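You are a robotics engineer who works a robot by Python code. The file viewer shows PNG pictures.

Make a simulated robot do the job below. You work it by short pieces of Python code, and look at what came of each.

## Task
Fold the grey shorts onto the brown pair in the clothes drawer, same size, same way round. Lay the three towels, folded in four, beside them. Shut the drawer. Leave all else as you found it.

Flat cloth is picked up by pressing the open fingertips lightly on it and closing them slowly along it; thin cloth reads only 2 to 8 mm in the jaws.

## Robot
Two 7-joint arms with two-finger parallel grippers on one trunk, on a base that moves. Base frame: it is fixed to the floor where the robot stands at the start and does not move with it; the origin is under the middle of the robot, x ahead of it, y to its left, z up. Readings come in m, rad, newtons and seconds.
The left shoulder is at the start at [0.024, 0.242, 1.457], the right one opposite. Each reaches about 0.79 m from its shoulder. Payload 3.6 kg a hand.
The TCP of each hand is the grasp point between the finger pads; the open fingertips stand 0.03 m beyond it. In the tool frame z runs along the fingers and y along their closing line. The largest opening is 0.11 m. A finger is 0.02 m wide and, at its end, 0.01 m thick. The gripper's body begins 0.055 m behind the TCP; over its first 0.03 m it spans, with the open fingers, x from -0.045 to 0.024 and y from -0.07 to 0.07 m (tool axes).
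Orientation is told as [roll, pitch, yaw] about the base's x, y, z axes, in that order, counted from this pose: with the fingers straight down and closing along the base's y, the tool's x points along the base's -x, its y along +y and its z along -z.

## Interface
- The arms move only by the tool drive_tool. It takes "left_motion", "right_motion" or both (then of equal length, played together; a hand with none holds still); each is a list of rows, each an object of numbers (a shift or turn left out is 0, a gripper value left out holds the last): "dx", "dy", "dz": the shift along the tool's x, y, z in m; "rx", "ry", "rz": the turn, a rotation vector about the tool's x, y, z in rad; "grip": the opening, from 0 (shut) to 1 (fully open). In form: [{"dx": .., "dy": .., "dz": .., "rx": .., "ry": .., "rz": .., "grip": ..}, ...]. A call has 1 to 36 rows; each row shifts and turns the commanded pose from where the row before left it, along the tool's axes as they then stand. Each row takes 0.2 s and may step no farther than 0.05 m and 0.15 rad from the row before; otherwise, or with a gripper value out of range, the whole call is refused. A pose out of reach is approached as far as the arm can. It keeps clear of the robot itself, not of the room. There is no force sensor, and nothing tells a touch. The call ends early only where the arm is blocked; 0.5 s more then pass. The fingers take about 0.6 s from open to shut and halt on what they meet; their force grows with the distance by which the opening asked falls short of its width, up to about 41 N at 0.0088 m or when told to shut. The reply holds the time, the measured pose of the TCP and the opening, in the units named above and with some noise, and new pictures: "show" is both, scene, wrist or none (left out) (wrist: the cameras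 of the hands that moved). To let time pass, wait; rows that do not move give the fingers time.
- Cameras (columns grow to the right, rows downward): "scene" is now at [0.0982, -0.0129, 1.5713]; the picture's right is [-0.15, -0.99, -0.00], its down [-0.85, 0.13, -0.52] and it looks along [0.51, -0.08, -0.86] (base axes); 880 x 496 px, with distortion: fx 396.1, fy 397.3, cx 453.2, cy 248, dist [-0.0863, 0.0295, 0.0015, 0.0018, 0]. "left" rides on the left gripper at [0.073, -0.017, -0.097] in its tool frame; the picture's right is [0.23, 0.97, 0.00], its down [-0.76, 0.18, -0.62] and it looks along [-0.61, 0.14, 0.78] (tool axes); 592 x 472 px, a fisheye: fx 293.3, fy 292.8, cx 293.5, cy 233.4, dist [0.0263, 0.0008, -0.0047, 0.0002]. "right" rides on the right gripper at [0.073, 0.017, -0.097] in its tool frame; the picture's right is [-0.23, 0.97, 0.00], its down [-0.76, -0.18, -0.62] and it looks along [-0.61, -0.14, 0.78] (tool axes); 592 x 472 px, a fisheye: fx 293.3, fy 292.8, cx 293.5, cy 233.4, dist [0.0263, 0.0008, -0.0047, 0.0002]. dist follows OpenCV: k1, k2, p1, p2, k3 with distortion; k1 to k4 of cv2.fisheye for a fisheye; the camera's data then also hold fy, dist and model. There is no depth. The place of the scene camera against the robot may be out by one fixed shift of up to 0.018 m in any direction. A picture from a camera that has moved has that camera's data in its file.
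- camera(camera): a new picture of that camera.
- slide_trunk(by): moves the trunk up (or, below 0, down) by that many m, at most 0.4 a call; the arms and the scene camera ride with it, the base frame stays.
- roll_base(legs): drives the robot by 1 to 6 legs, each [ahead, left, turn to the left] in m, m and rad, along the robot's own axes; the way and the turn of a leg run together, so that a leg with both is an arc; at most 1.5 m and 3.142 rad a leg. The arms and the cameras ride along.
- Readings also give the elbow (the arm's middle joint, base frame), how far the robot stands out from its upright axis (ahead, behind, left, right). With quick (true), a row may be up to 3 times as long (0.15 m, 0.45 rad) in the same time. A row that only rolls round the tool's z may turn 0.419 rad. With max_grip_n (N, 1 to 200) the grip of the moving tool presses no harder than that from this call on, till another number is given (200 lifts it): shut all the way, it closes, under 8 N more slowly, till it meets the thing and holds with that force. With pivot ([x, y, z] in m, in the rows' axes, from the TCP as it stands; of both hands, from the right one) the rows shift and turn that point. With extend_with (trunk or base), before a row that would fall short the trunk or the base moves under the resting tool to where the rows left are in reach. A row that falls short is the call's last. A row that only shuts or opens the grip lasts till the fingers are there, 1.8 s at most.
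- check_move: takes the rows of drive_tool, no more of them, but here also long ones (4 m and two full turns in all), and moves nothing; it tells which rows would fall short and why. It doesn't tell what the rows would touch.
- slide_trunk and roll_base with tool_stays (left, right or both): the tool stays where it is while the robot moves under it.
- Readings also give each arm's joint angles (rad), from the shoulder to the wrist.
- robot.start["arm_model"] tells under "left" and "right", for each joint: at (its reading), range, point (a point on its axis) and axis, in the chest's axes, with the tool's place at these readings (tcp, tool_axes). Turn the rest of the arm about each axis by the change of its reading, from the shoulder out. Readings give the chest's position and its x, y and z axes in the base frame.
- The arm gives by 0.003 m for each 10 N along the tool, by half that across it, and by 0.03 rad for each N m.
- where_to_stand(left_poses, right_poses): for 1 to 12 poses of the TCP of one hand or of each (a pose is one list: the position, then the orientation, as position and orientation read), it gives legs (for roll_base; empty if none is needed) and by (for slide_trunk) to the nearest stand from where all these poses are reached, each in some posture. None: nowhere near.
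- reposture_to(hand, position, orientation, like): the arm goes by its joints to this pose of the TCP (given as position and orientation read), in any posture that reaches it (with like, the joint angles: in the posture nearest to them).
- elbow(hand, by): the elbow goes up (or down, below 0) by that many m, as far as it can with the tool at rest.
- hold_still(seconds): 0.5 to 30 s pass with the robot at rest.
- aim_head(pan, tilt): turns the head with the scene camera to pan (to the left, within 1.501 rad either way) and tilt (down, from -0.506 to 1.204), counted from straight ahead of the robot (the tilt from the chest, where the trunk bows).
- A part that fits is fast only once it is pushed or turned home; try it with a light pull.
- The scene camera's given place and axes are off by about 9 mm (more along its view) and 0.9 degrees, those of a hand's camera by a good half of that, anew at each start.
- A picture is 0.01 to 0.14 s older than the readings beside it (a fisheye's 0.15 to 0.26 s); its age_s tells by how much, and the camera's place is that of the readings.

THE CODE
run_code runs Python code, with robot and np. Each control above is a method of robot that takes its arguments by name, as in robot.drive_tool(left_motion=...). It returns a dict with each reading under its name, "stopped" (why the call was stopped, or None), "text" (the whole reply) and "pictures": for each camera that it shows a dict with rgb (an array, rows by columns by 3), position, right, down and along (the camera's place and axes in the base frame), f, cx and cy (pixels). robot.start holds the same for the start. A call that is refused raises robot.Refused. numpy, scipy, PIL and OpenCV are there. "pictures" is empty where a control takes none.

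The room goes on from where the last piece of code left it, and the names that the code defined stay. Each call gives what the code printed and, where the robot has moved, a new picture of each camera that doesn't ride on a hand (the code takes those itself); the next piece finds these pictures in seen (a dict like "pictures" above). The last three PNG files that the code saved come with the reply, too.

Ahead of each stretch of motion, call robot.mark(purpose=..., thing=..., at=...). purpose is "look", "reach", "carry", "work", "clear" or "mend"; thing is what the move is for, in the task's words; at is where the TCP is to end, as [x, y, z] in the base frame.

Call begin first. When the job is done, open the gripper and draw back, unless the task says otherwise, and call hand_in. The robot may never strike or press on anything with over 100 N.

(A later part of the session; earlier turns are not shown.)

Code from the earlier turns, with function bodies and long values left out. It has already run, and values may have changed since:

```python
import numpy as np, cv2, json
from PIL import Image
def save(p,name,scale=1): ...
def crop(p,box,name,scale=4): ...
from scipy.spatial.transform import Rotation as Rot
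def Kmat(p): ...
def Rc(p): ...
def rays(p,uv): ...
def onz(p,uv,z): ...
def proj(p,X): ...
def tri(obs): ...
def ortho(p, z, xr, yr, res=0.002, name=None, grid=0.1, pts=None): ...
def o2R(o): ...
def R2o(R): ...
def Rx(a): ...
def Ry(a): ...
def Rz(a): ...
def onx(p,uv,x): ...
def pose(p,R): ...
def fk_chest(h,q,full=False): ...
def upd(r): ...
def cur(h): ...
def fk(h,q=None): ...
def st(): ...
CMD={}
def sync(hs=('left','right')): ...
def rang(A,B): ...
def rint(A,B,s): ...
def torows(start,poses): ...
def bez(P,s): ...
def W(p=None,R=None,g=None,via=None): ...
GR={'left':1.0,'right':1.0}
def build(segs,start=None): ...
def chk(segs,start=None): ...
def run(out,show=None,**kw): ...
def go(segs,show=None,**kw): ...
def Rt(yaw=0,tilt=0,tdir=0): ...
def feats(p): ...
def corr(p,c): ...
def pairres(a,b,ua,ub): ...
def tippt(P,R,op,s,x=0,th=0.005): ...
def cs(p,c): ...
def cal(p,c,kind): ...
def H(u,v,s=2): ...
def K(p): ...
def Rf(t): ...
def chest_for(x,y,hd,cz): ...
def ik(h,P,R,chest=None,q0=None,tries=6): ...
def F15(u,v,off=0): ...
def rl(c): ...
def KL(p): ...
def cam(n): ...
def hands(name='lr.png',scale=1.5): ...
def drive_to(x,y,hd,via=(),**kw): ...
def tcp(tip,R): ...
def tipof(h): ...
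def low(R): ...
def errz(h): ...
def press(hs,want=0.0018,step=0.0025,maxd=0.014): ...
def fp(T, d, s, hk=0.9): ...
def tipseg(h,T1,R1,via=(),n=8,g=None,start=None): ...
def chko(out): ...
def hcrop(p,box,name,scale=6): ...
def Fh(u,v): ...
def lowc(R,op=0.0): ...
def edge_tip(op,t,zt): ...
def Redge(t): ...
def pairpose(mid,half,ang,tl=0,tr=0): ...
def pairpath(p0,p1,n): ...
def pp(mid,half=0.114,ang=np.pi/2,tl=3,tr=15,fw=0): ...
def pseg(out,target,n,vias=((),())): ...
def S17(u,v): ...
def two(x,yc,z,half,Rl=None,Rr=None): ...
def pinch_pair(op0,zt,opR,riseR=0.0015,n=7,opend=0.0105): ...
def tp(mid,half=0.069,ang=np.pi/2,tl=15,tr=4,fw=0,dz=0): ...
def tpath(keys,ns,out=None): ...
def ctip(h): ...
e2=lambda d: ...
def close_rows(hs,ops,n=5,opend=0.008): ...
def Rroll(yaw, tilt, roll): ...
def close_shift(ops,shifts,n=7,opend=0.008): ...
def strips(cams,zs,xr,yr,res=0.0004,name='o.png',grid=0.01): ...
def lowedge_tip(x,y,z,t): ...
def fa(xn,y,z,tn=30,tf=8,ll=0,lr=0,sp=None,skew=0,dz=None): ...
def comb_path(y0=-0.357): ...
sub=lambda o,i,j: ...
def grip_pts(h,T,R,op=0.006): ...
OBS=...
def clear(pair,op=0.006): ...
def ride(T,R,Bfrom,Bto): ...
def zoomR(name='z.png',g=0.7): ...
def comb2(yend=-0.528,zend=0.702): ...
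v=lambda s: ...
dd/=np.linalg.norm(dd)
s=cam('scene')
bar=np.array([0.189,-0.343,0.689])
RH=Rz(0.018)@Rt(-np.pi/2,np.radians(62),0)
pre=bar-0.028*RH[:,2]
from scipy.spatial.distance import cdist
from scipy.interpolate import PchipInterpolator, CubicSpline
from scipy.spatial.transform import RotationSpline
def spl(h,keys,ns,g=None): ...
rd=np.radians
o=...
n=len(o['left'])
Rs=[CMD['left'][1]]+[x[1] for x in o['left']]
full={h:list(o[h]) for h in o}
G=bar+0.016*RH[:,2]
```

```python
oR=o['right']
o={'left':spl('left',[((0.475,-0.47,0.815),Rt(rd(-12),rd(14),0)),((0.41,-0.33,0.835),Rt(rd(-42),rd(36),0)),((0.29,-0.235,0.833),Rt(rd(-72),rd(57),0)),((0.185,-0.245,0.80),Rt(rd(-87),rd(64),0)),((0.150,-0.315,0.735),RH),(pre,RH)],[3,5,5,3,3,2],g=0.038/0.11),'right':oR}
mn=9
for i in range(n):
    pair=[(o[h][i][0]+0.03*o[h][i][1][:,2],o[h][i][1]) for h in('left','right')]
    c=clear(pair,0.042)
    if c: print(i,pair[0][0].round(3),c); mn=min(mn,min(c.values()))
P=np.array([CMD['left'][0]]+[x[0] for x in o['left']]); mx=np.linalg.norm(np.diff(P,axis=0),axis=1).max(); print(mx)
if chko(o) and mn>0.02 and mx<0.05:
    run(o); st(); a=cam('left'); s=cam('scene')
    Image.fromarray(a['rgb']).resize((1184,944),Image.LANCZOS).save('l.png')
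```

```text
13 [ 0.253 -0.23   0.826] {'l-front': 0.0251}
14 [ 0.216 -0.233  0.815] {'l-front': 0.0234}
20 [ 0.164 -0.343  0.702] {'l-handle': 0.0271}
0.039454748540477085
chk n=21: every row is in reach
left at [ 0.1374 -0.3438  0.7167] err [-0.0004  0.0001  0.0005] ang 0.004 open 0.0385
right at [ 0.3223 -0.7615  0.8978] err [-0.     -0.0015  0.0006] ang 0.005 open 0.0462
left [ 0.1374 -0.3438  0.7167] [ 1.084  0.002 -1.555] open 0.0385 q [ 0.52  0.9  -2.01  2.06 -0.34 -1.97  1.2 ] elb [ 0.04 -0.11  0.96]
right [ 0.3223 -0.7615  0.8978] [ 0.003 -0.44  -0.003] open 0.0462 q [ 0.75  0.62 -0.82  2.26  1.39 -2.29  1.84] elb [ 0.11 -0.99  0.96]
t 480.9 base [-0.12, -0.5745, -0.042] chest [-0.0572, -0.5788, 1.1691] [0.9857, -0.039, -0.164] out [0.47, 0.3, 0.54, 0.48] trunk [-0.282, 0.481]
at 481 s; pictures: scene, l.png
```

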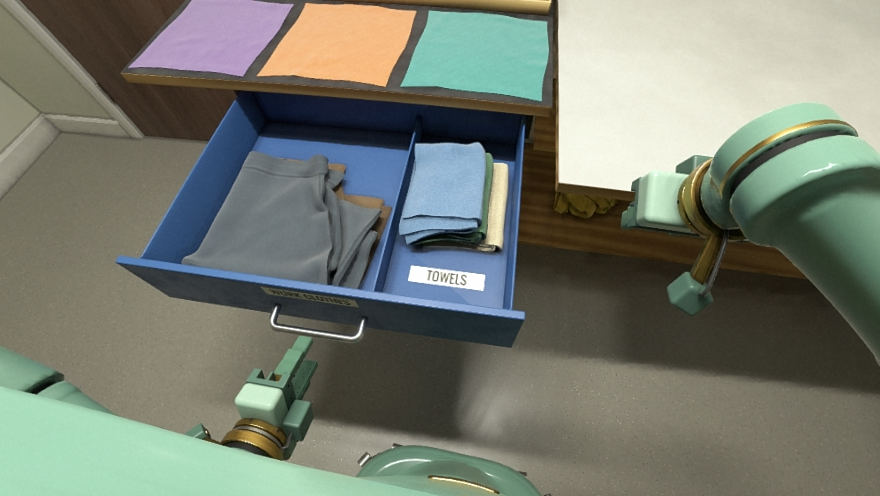

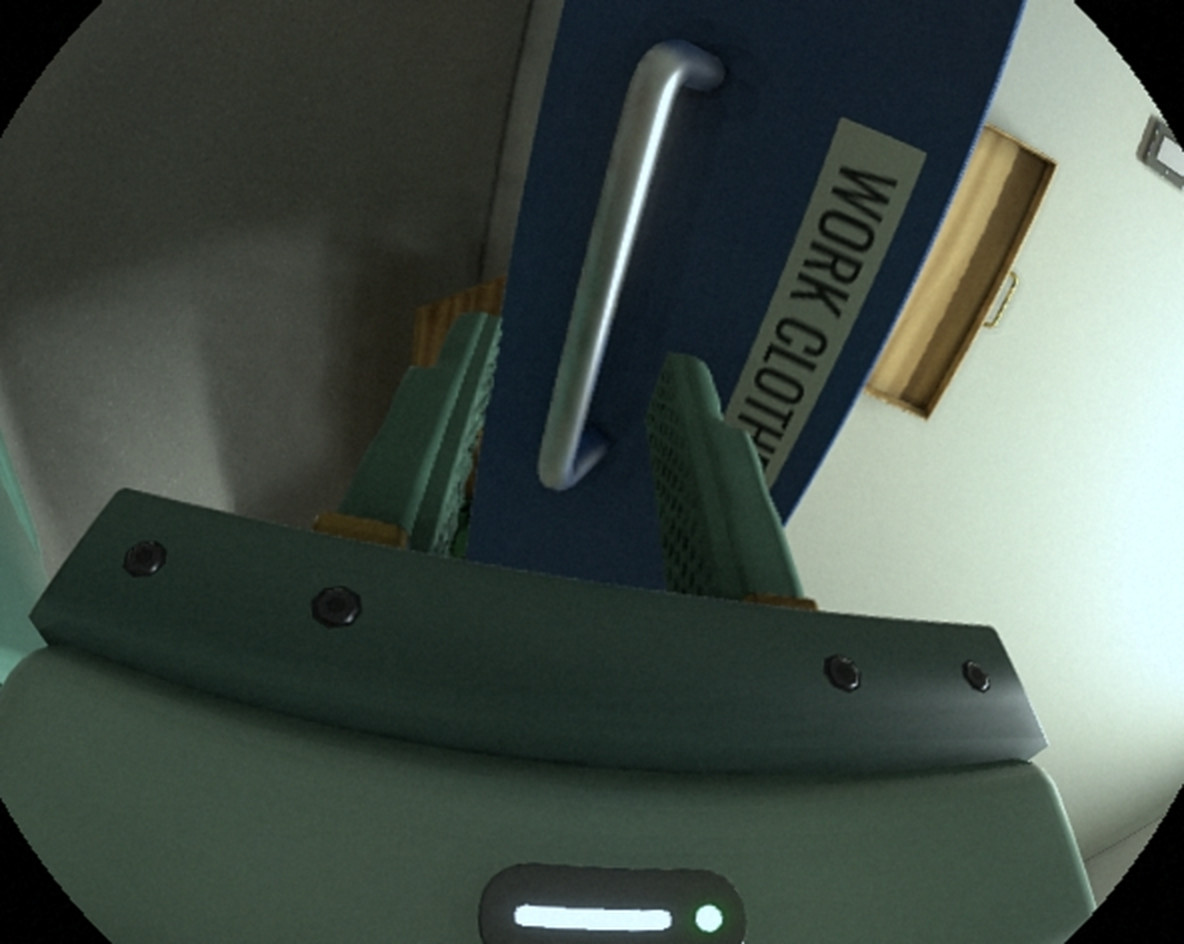

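```python
for nm,u,v in (('L corner',(660,70),(273.5,325)),('R corner',(557,468),(359,338)),('L foot',(708,70),(277.5,304.5)),('R foot',(595,445),(364,318.5))):
    print(nm,tri([(a,(u[0]/2,u[1]/2)),(s,v)]))
im=cv2.resize(a['rgb'],None,fx=2,fy=2,interpolation=cv2.INTER_CUBIC)
for yy in np.linspace(-0.41,-0.276,8):
    u=proj(a,np.array([0.189,yy,0.689]))[0]*2; cv2.circle(im,(int(u[0]),int(u[1])),4,(255,0,0),-1)
p,Rm=cur('left')
for sy in (-1,1):
    for sx in (-0.01,0.01):
        u=proj(a,p+Rm@np.array([sx,sy*0.0385/2,0.03]))[0]*2; cv2.circle(im,(int(u[0]),int(u[1])),3,(255,255,0),-1)
Image.fromarray(im).save('l.png')
```

```text
L corner (array([ 0.1931, -0.2724,  0.6876]), [array([-5. ,  4.6]), array([-2., -1.])])
R corner (array([ 0.2006, -0.4048,  0.6836]), [array([-6.2,  5.2]), array([-2. , -3.3])])
L foot (array([ 0.2249, -0.2672,  0.689 ]), [array([-4.1,  3.7]), array([-2. , -0.9])])
R foot (array([ 0.2286, -0.4064,  0.6867]), [array([-3.8,  3.1]), array([-1.4, -2.1])])
at 481 s; pictures: l.png
```

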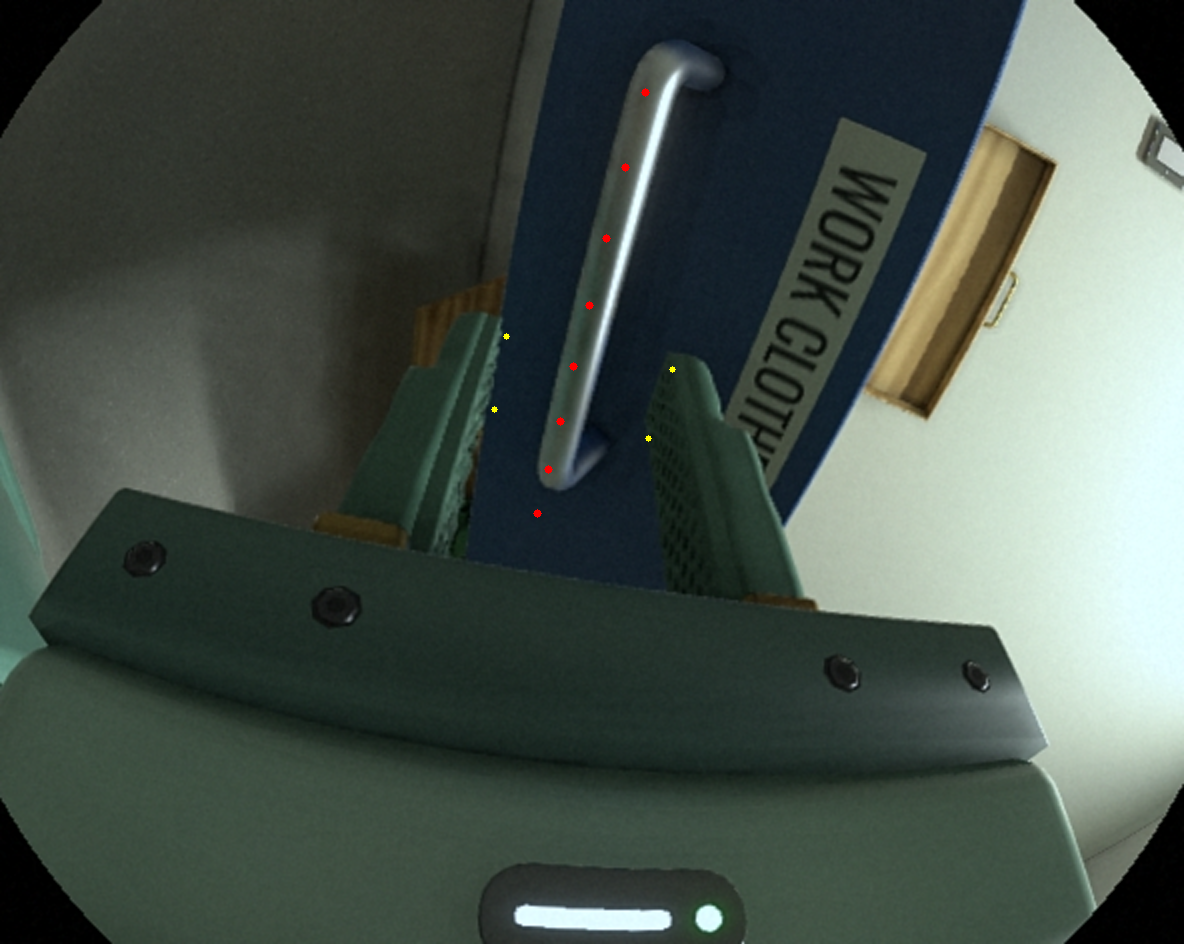

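```python
bar2=bar+0.0025*RH[:,1]+0.002*RH[:,2]+np.array([0,0.002,0])
G=bar2+0.013*RH[:,2]; print(bar2,G)
o={'left':tipseg('left',G,RH,(),3,g=0.03/0.11)}
o['left']+=[(o['left'][-1][0],RH,0.0)]
run(o,max_grip_n=20); st()
a=cam('left'); Image.fromarray(a['rgb']).resize((1184,944),Image.LANCZOS).save('l.png')
```

```text
[ 0.1919 -0.3409  0.6903] [ 0.2034 -0.3407  0.6842]
left at [ 0.1769 -0.3411  0.7004] err [-0.      0.0001  0.0022] ang 0.006 open 0.0118
left [ 0.1769 -0.3411  0.7004] [ 1.087 -0.003 -1.552] open 0.0118 q [ 0.59  0.88 -1.98  1.98 -0.33 -1.85  1.18] elb [ 0.06 -0.12  0.96]
right [ 0.3223 -0.7616  0.8979] [ 0.004 -0.441 -0.004] open 0.0462 q [ 0.75  0.62 -0.82  2.26  1.39 -2.29  1.84] elb [ 0.11 -0.99  0.96]
t 484.0 base [-0.12, -0.5745, -0.042] chest [-0.0573, -0.5788, 1.1691] [0.9857, -0.039, -0.1639] out [0.47, 0.3, 0.54, 0.48] trunk [-0.282, 0.481]
at 484 s; pictures: scene, l.png
```

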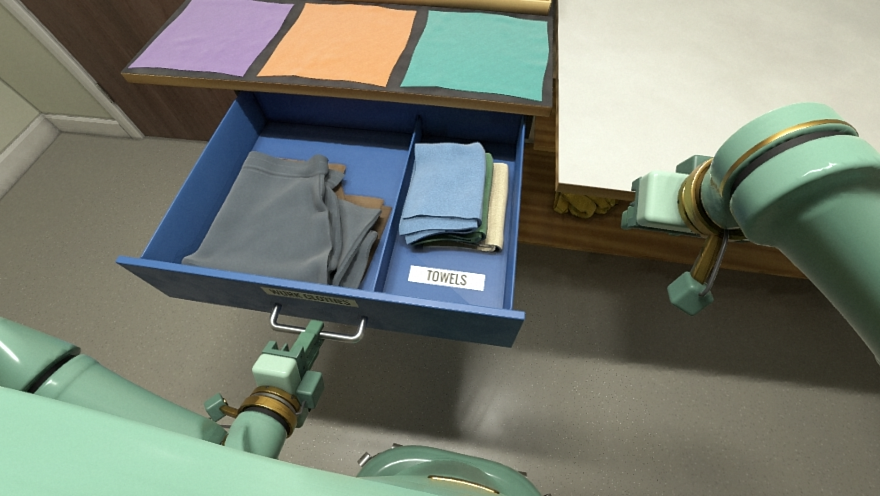

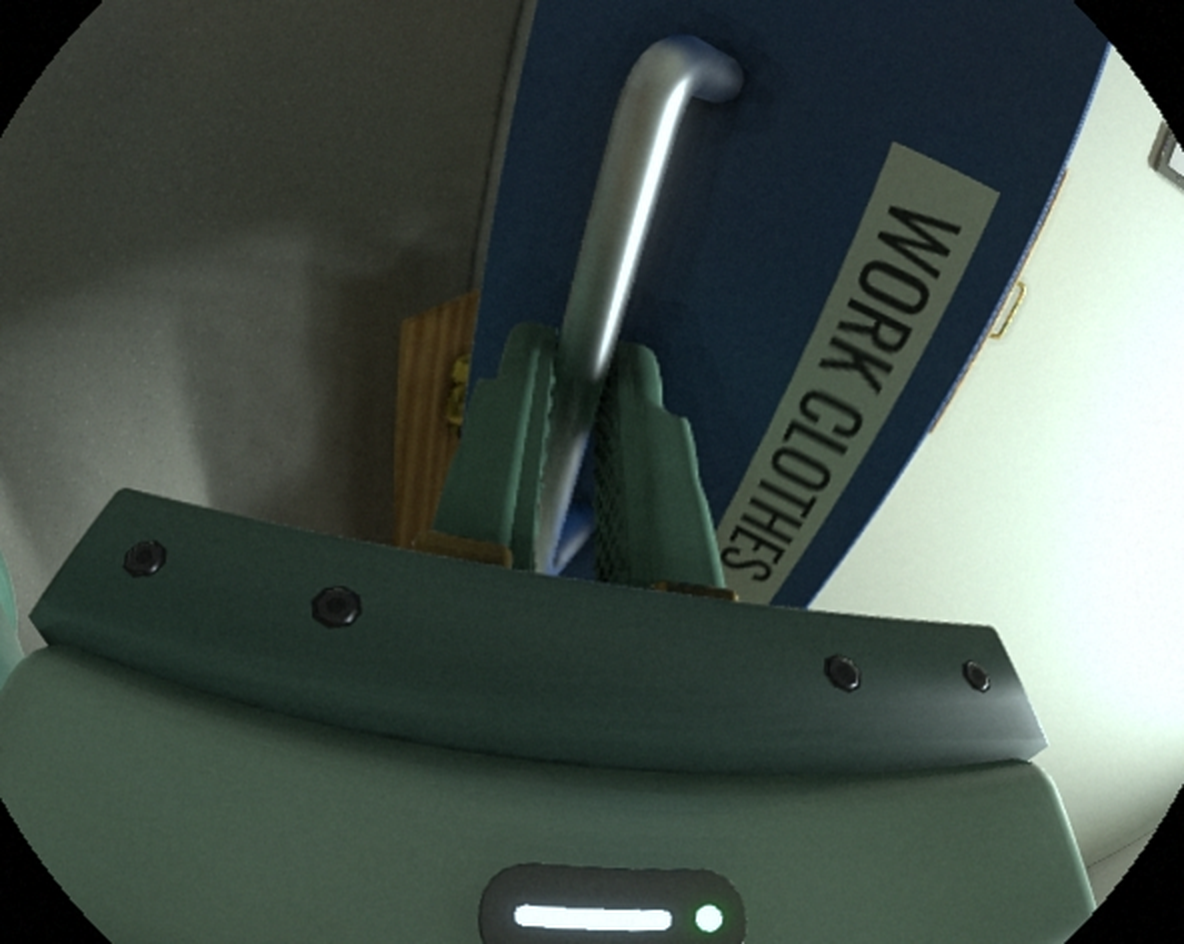

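```python
dd=np.array([1,0.02,0]); dd/=np.linalg.norm(dd)
P0=CMD['left'][0]+np.array([0,0,0.002])
robot.mark(purpose="work",thing="clothes drawer (shut it)",at=[float(x) for x in P0+dd*0.392])
n=20
o={'left':[(P0+dd*0.380*(0.5-0.5*np.cos(np.pi*i/n)),RH,None) for i in range(1,n+1)]}
print(clear([(o['left'][-1][0]+dd*0.02+0.03*RH[:,2],RH),(ctip('right'),CMD['right'][1])],0.035))
if chko(o): run(o)
st(); a=cam('left'); Image.fromarray(a['rgb']).resize((1184,944),Image.LANCZOS).save('l.png')
b=cam('right'); Image.fromarray(b['rgb'][::-1,::-1]).resize((1184,944),Image.LANCZOS).save('r.png')
```

```text
{'l-divider': 0.0077}
chk n=20: every row is in reach
left at [ 0.5552 -0.3328  0.7018] err [-0.0017  0.0008  0.0016] ang 0.005 open 0.0118
left [ 0.5552 -0.3328  0.7018] [ 1.086 -0.002 -1.555] open 0.0118 q [ 1.19  0.46 -2.01  0.96 -0.18 -0.75  0.94] elb [ 0.22 -0.23  1.  ]
right [ 0.3223 -0.7614  0.898 ] [ 0.004 -0.441 -0.004] open 0.0462 q [ 0.75  0.62 -0.82  2.26  1.39 -2.29  1.84] elb [ 0.11 -0.99  0.96]
t 488.3 base [-0.12, -0.5745, -0.042] chest [-0.0573, -0.5787, 1.1691] [0.9857, -0.039, -0.1639] out [0.69, 0.3, 0.43, 0.48] trunk [-0.282, 0.481]
at 488 s; pictures: scene, l.png, r.png
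```

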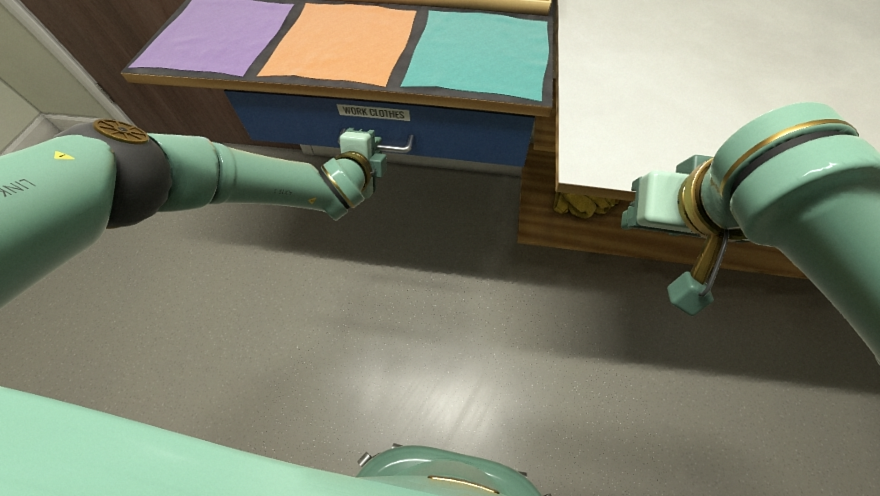

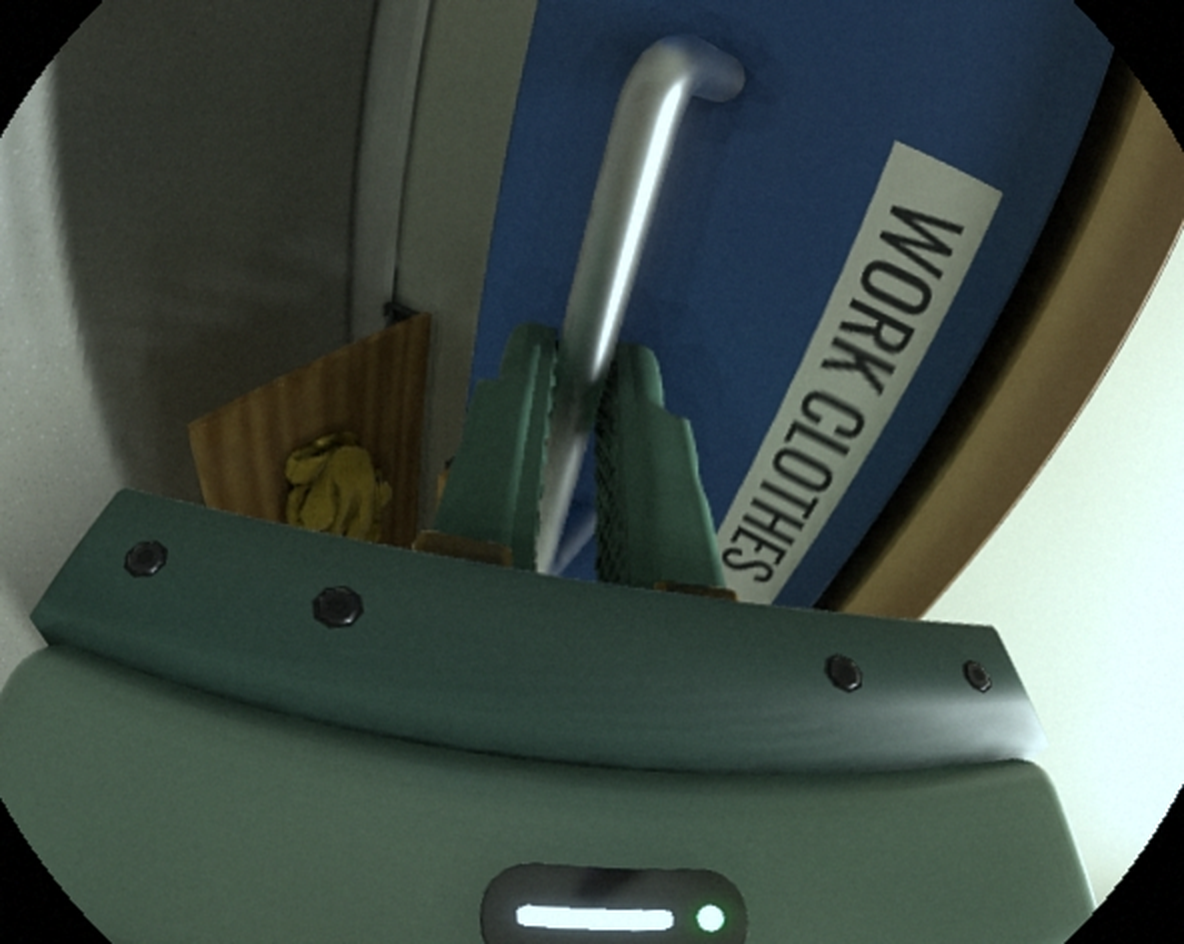

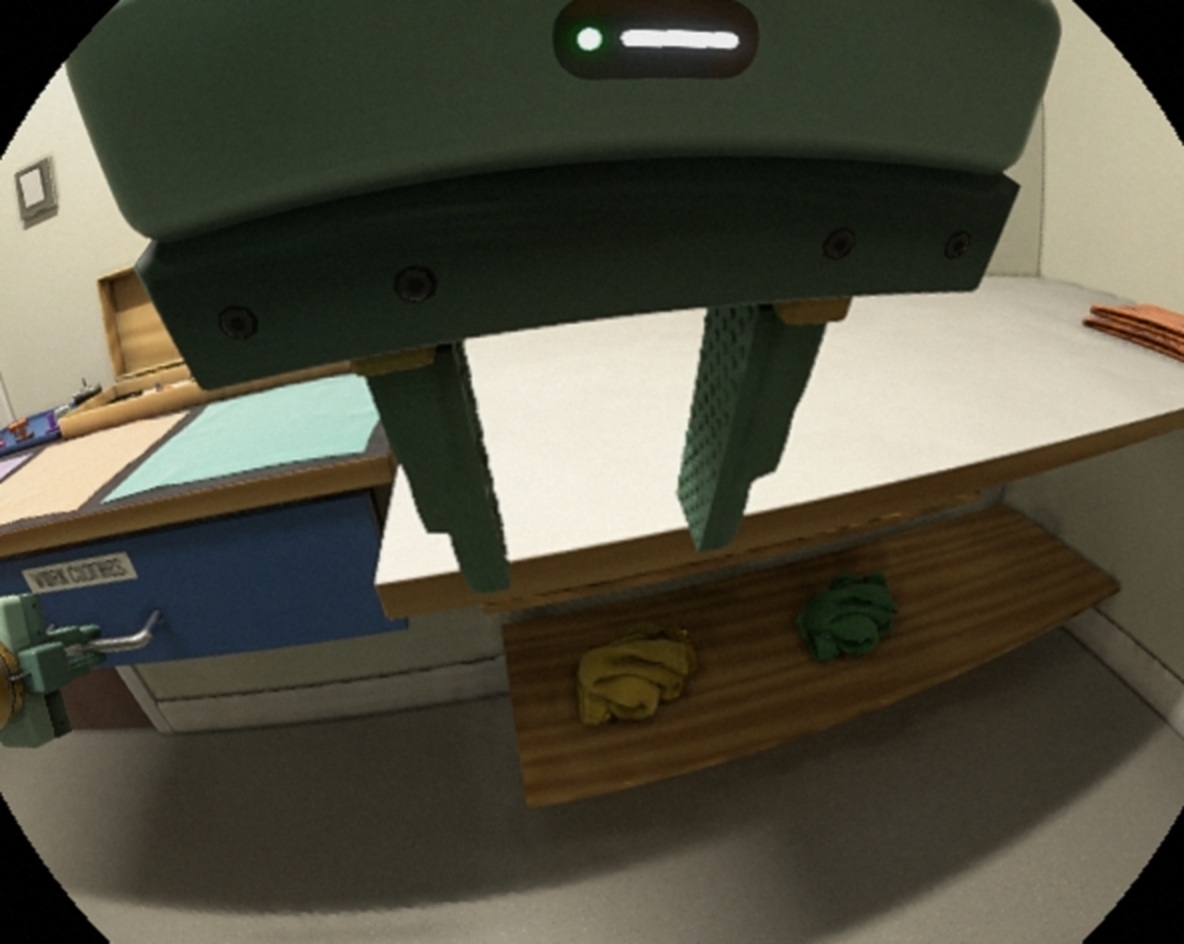

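```python
o={'left':[(P0+dd*x+np.array([0,0,0.001]),RH,None) for x in (0.386,0.391,0.395,0.398)]}
run(o); st()
print('travel',(cur('left')[0]-np.array([0.1769,-0.3411,0.7004]))@dd)
a=cam('left'); Image.fromarray(a['rgb']).resize((1184,944),Image.LANCZOS).save('l.png')
```

```text
left at [ 0.5681 -0.3329  0.7019] err [-0.0068  0.0004  0.0007] ang 0.004 open 0.0118
left [ 0.5681 -0.3329  0.7019] [ 1.079 -0.002 -1.553] open 0.0118 q [ 1.19  0.41 -2.01  0.86 -0.2  -0.67  0.93] elb [ 0.22 -0.25  1.  ]
right [ 0.3209 -0.7611  0.8988] [ 0.004 -0.443 -0.004] open 0.0462 q [ 0.75  0.62 -0.82  2.26  1.39 -2.29  1.84] elb [ 0.11 -0.99  0.96]
t 489.4 base [-0.1202, -0.5745, -0.04] chest [-0.0591, -0.5789, 1.1691] [0.986, -0.0386, -0.1624] out [0.71, 0.3, 0.41, 0.48] trunk [-0.282, 0.481]
travel 0.39128575067401555
at 489 s; pictures: scene, l.png
```

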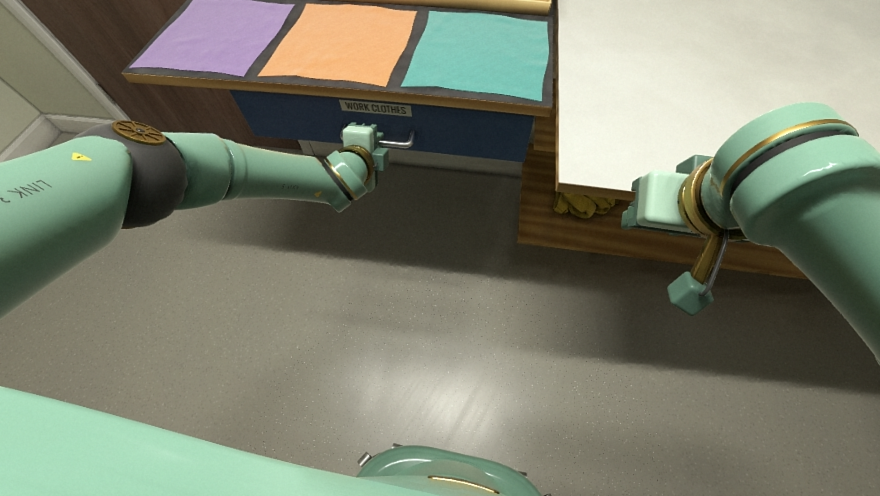

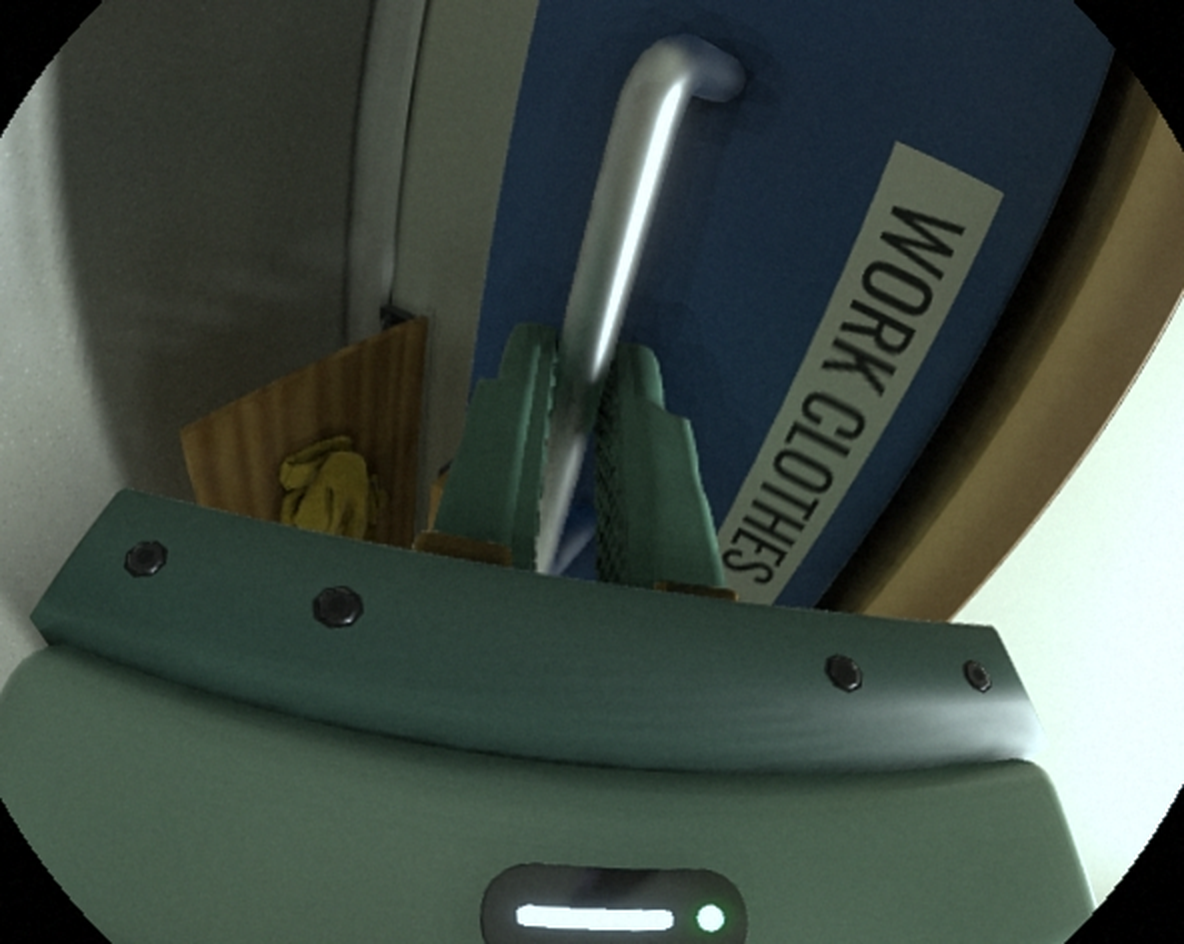

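```python
robot.mark(purpose="clear",thing="clothes drawer",at=[0.36,-0.33,0.79])
Pq=P0+dd*0.394+np.array([0,0,0.0015])
o={'left':[(Pq,RH,None),(Pq,RH,0.034/0.11)]}
o['left']+=[(Pq-RH[:,2]*d,RH,0.034/0.11) for d in (0.02,0.05)]
o['left']+=[(Pq-RH[:,2]*d,RH,g) for d,g in ((0.09,0.4),(0.135,0.5),(0.18,0.6),(0.21,0.7),(0.225,0.7))]
if chko(o): run(o,max_grip_n=200)
st(); a=cam('left'); Image.fromarray(a['rgb']).resize((1184,944),Image.LANCZOS).save('l.png')
s=cam('scene'); crop(s,(200,60,580,190),'c.png',4)
print(onz(s,[(413,143)],0.689))
```

```text
chk n=9: every row is in reach
left at [ 0.3714 -0.3362  0.8089] err [-0.0008  0.0007  0.0015] ang 0.003 open 0.0766
left [ 0.3714 -0.3362  0.8089] [ 1.084  0.002 -1.553] open 0.0766 q [ 1.21  0.97 -1.98  2.08  0.05 -1.47  0.84] elb [ 0.15 -0.1   1.06]
right [ 0.3224 -0.7615  0.8976] [ 0.004 -0.441 -0.004] open 0.0462 q [ 0.75  0.62 -0.82  2.26  1.4  -2.3   1.84] elb [ 0.11 -0.99  0.96]
t 491.8 base [-0.12, -0.5745, -0.042] chest [-0.0566, -0.579, 1.1687] [0.9856, -0.039, -0.1647] out [0.53, 0.3, 0.55, 0.48] trunk [-0.282, 0.481]
[[ 0.5847 -0.4085  0.689 ]]
at 492 s; pictures: scene, l.png, c.png
```

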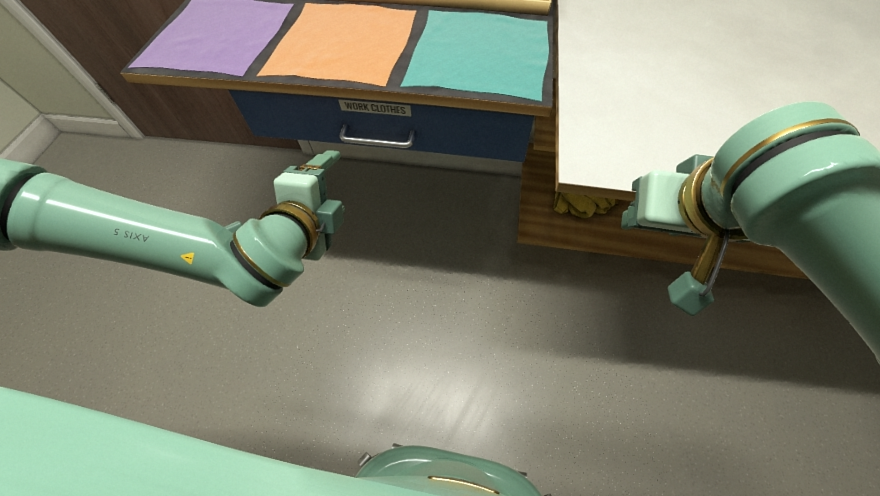

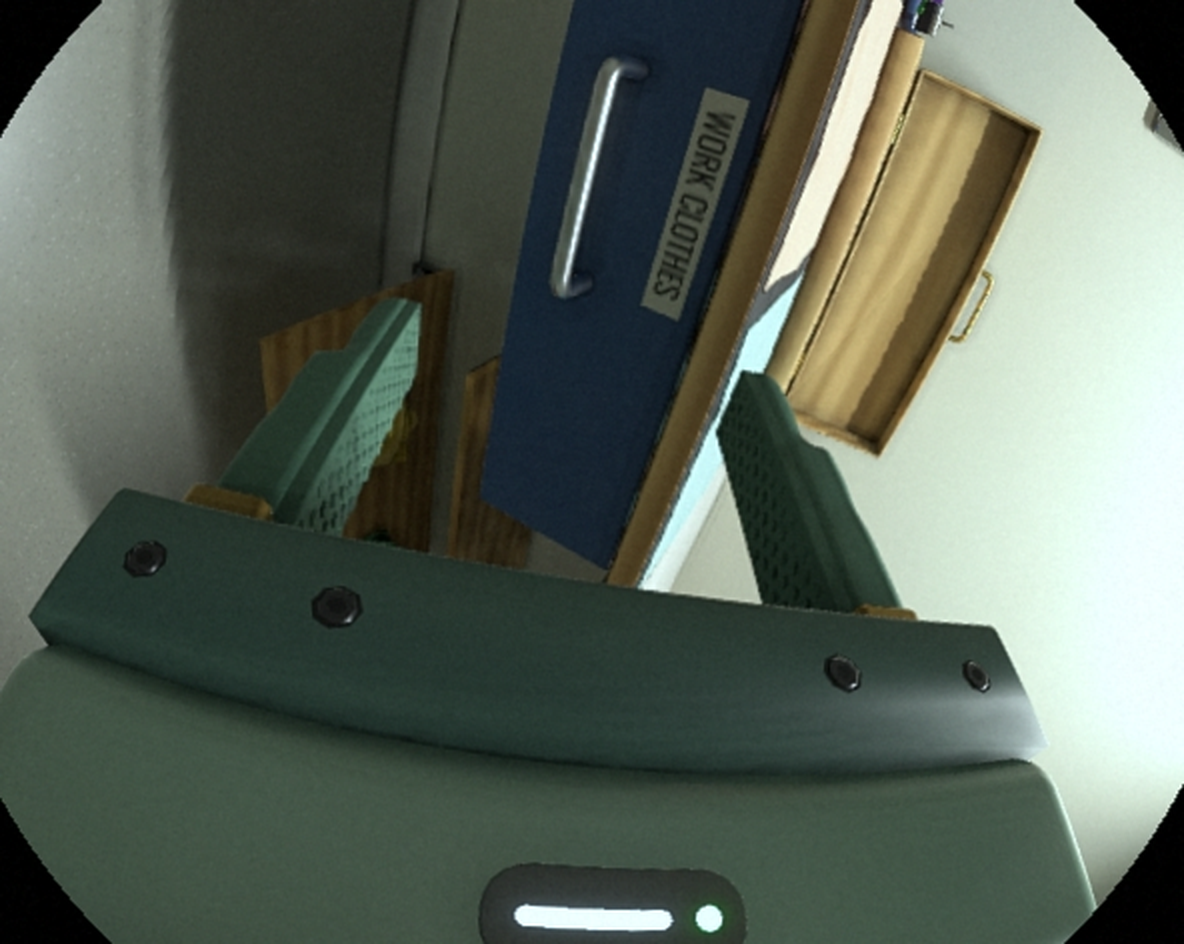

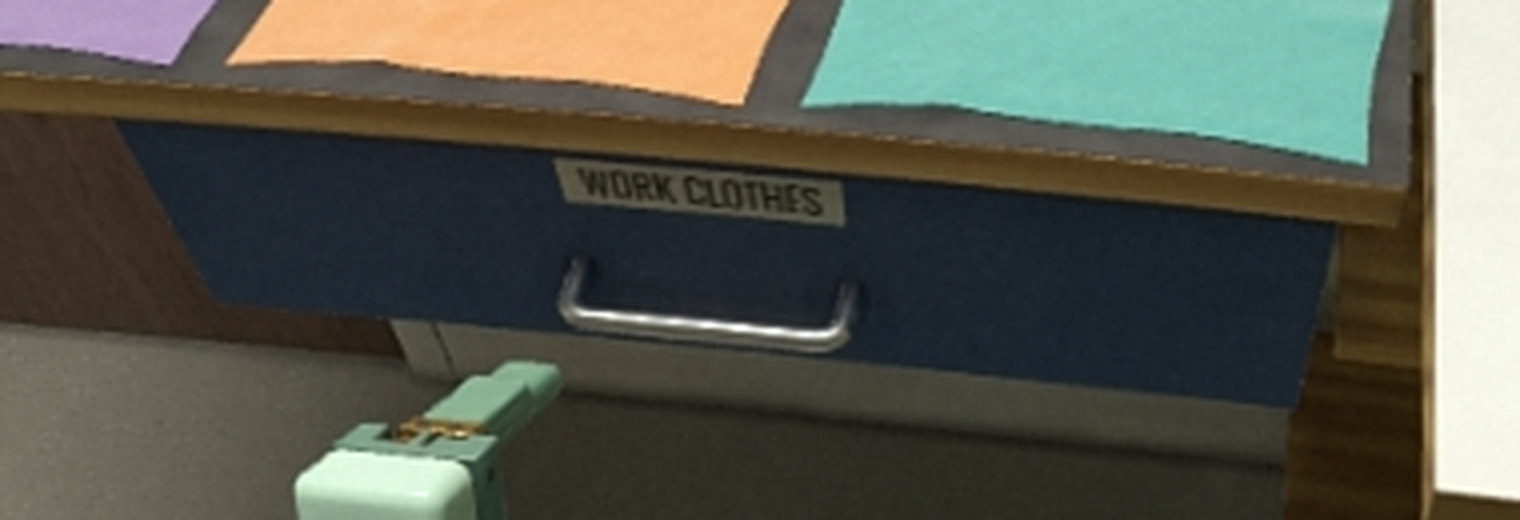

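Request:
hand_in()

```text
Handed in.
```

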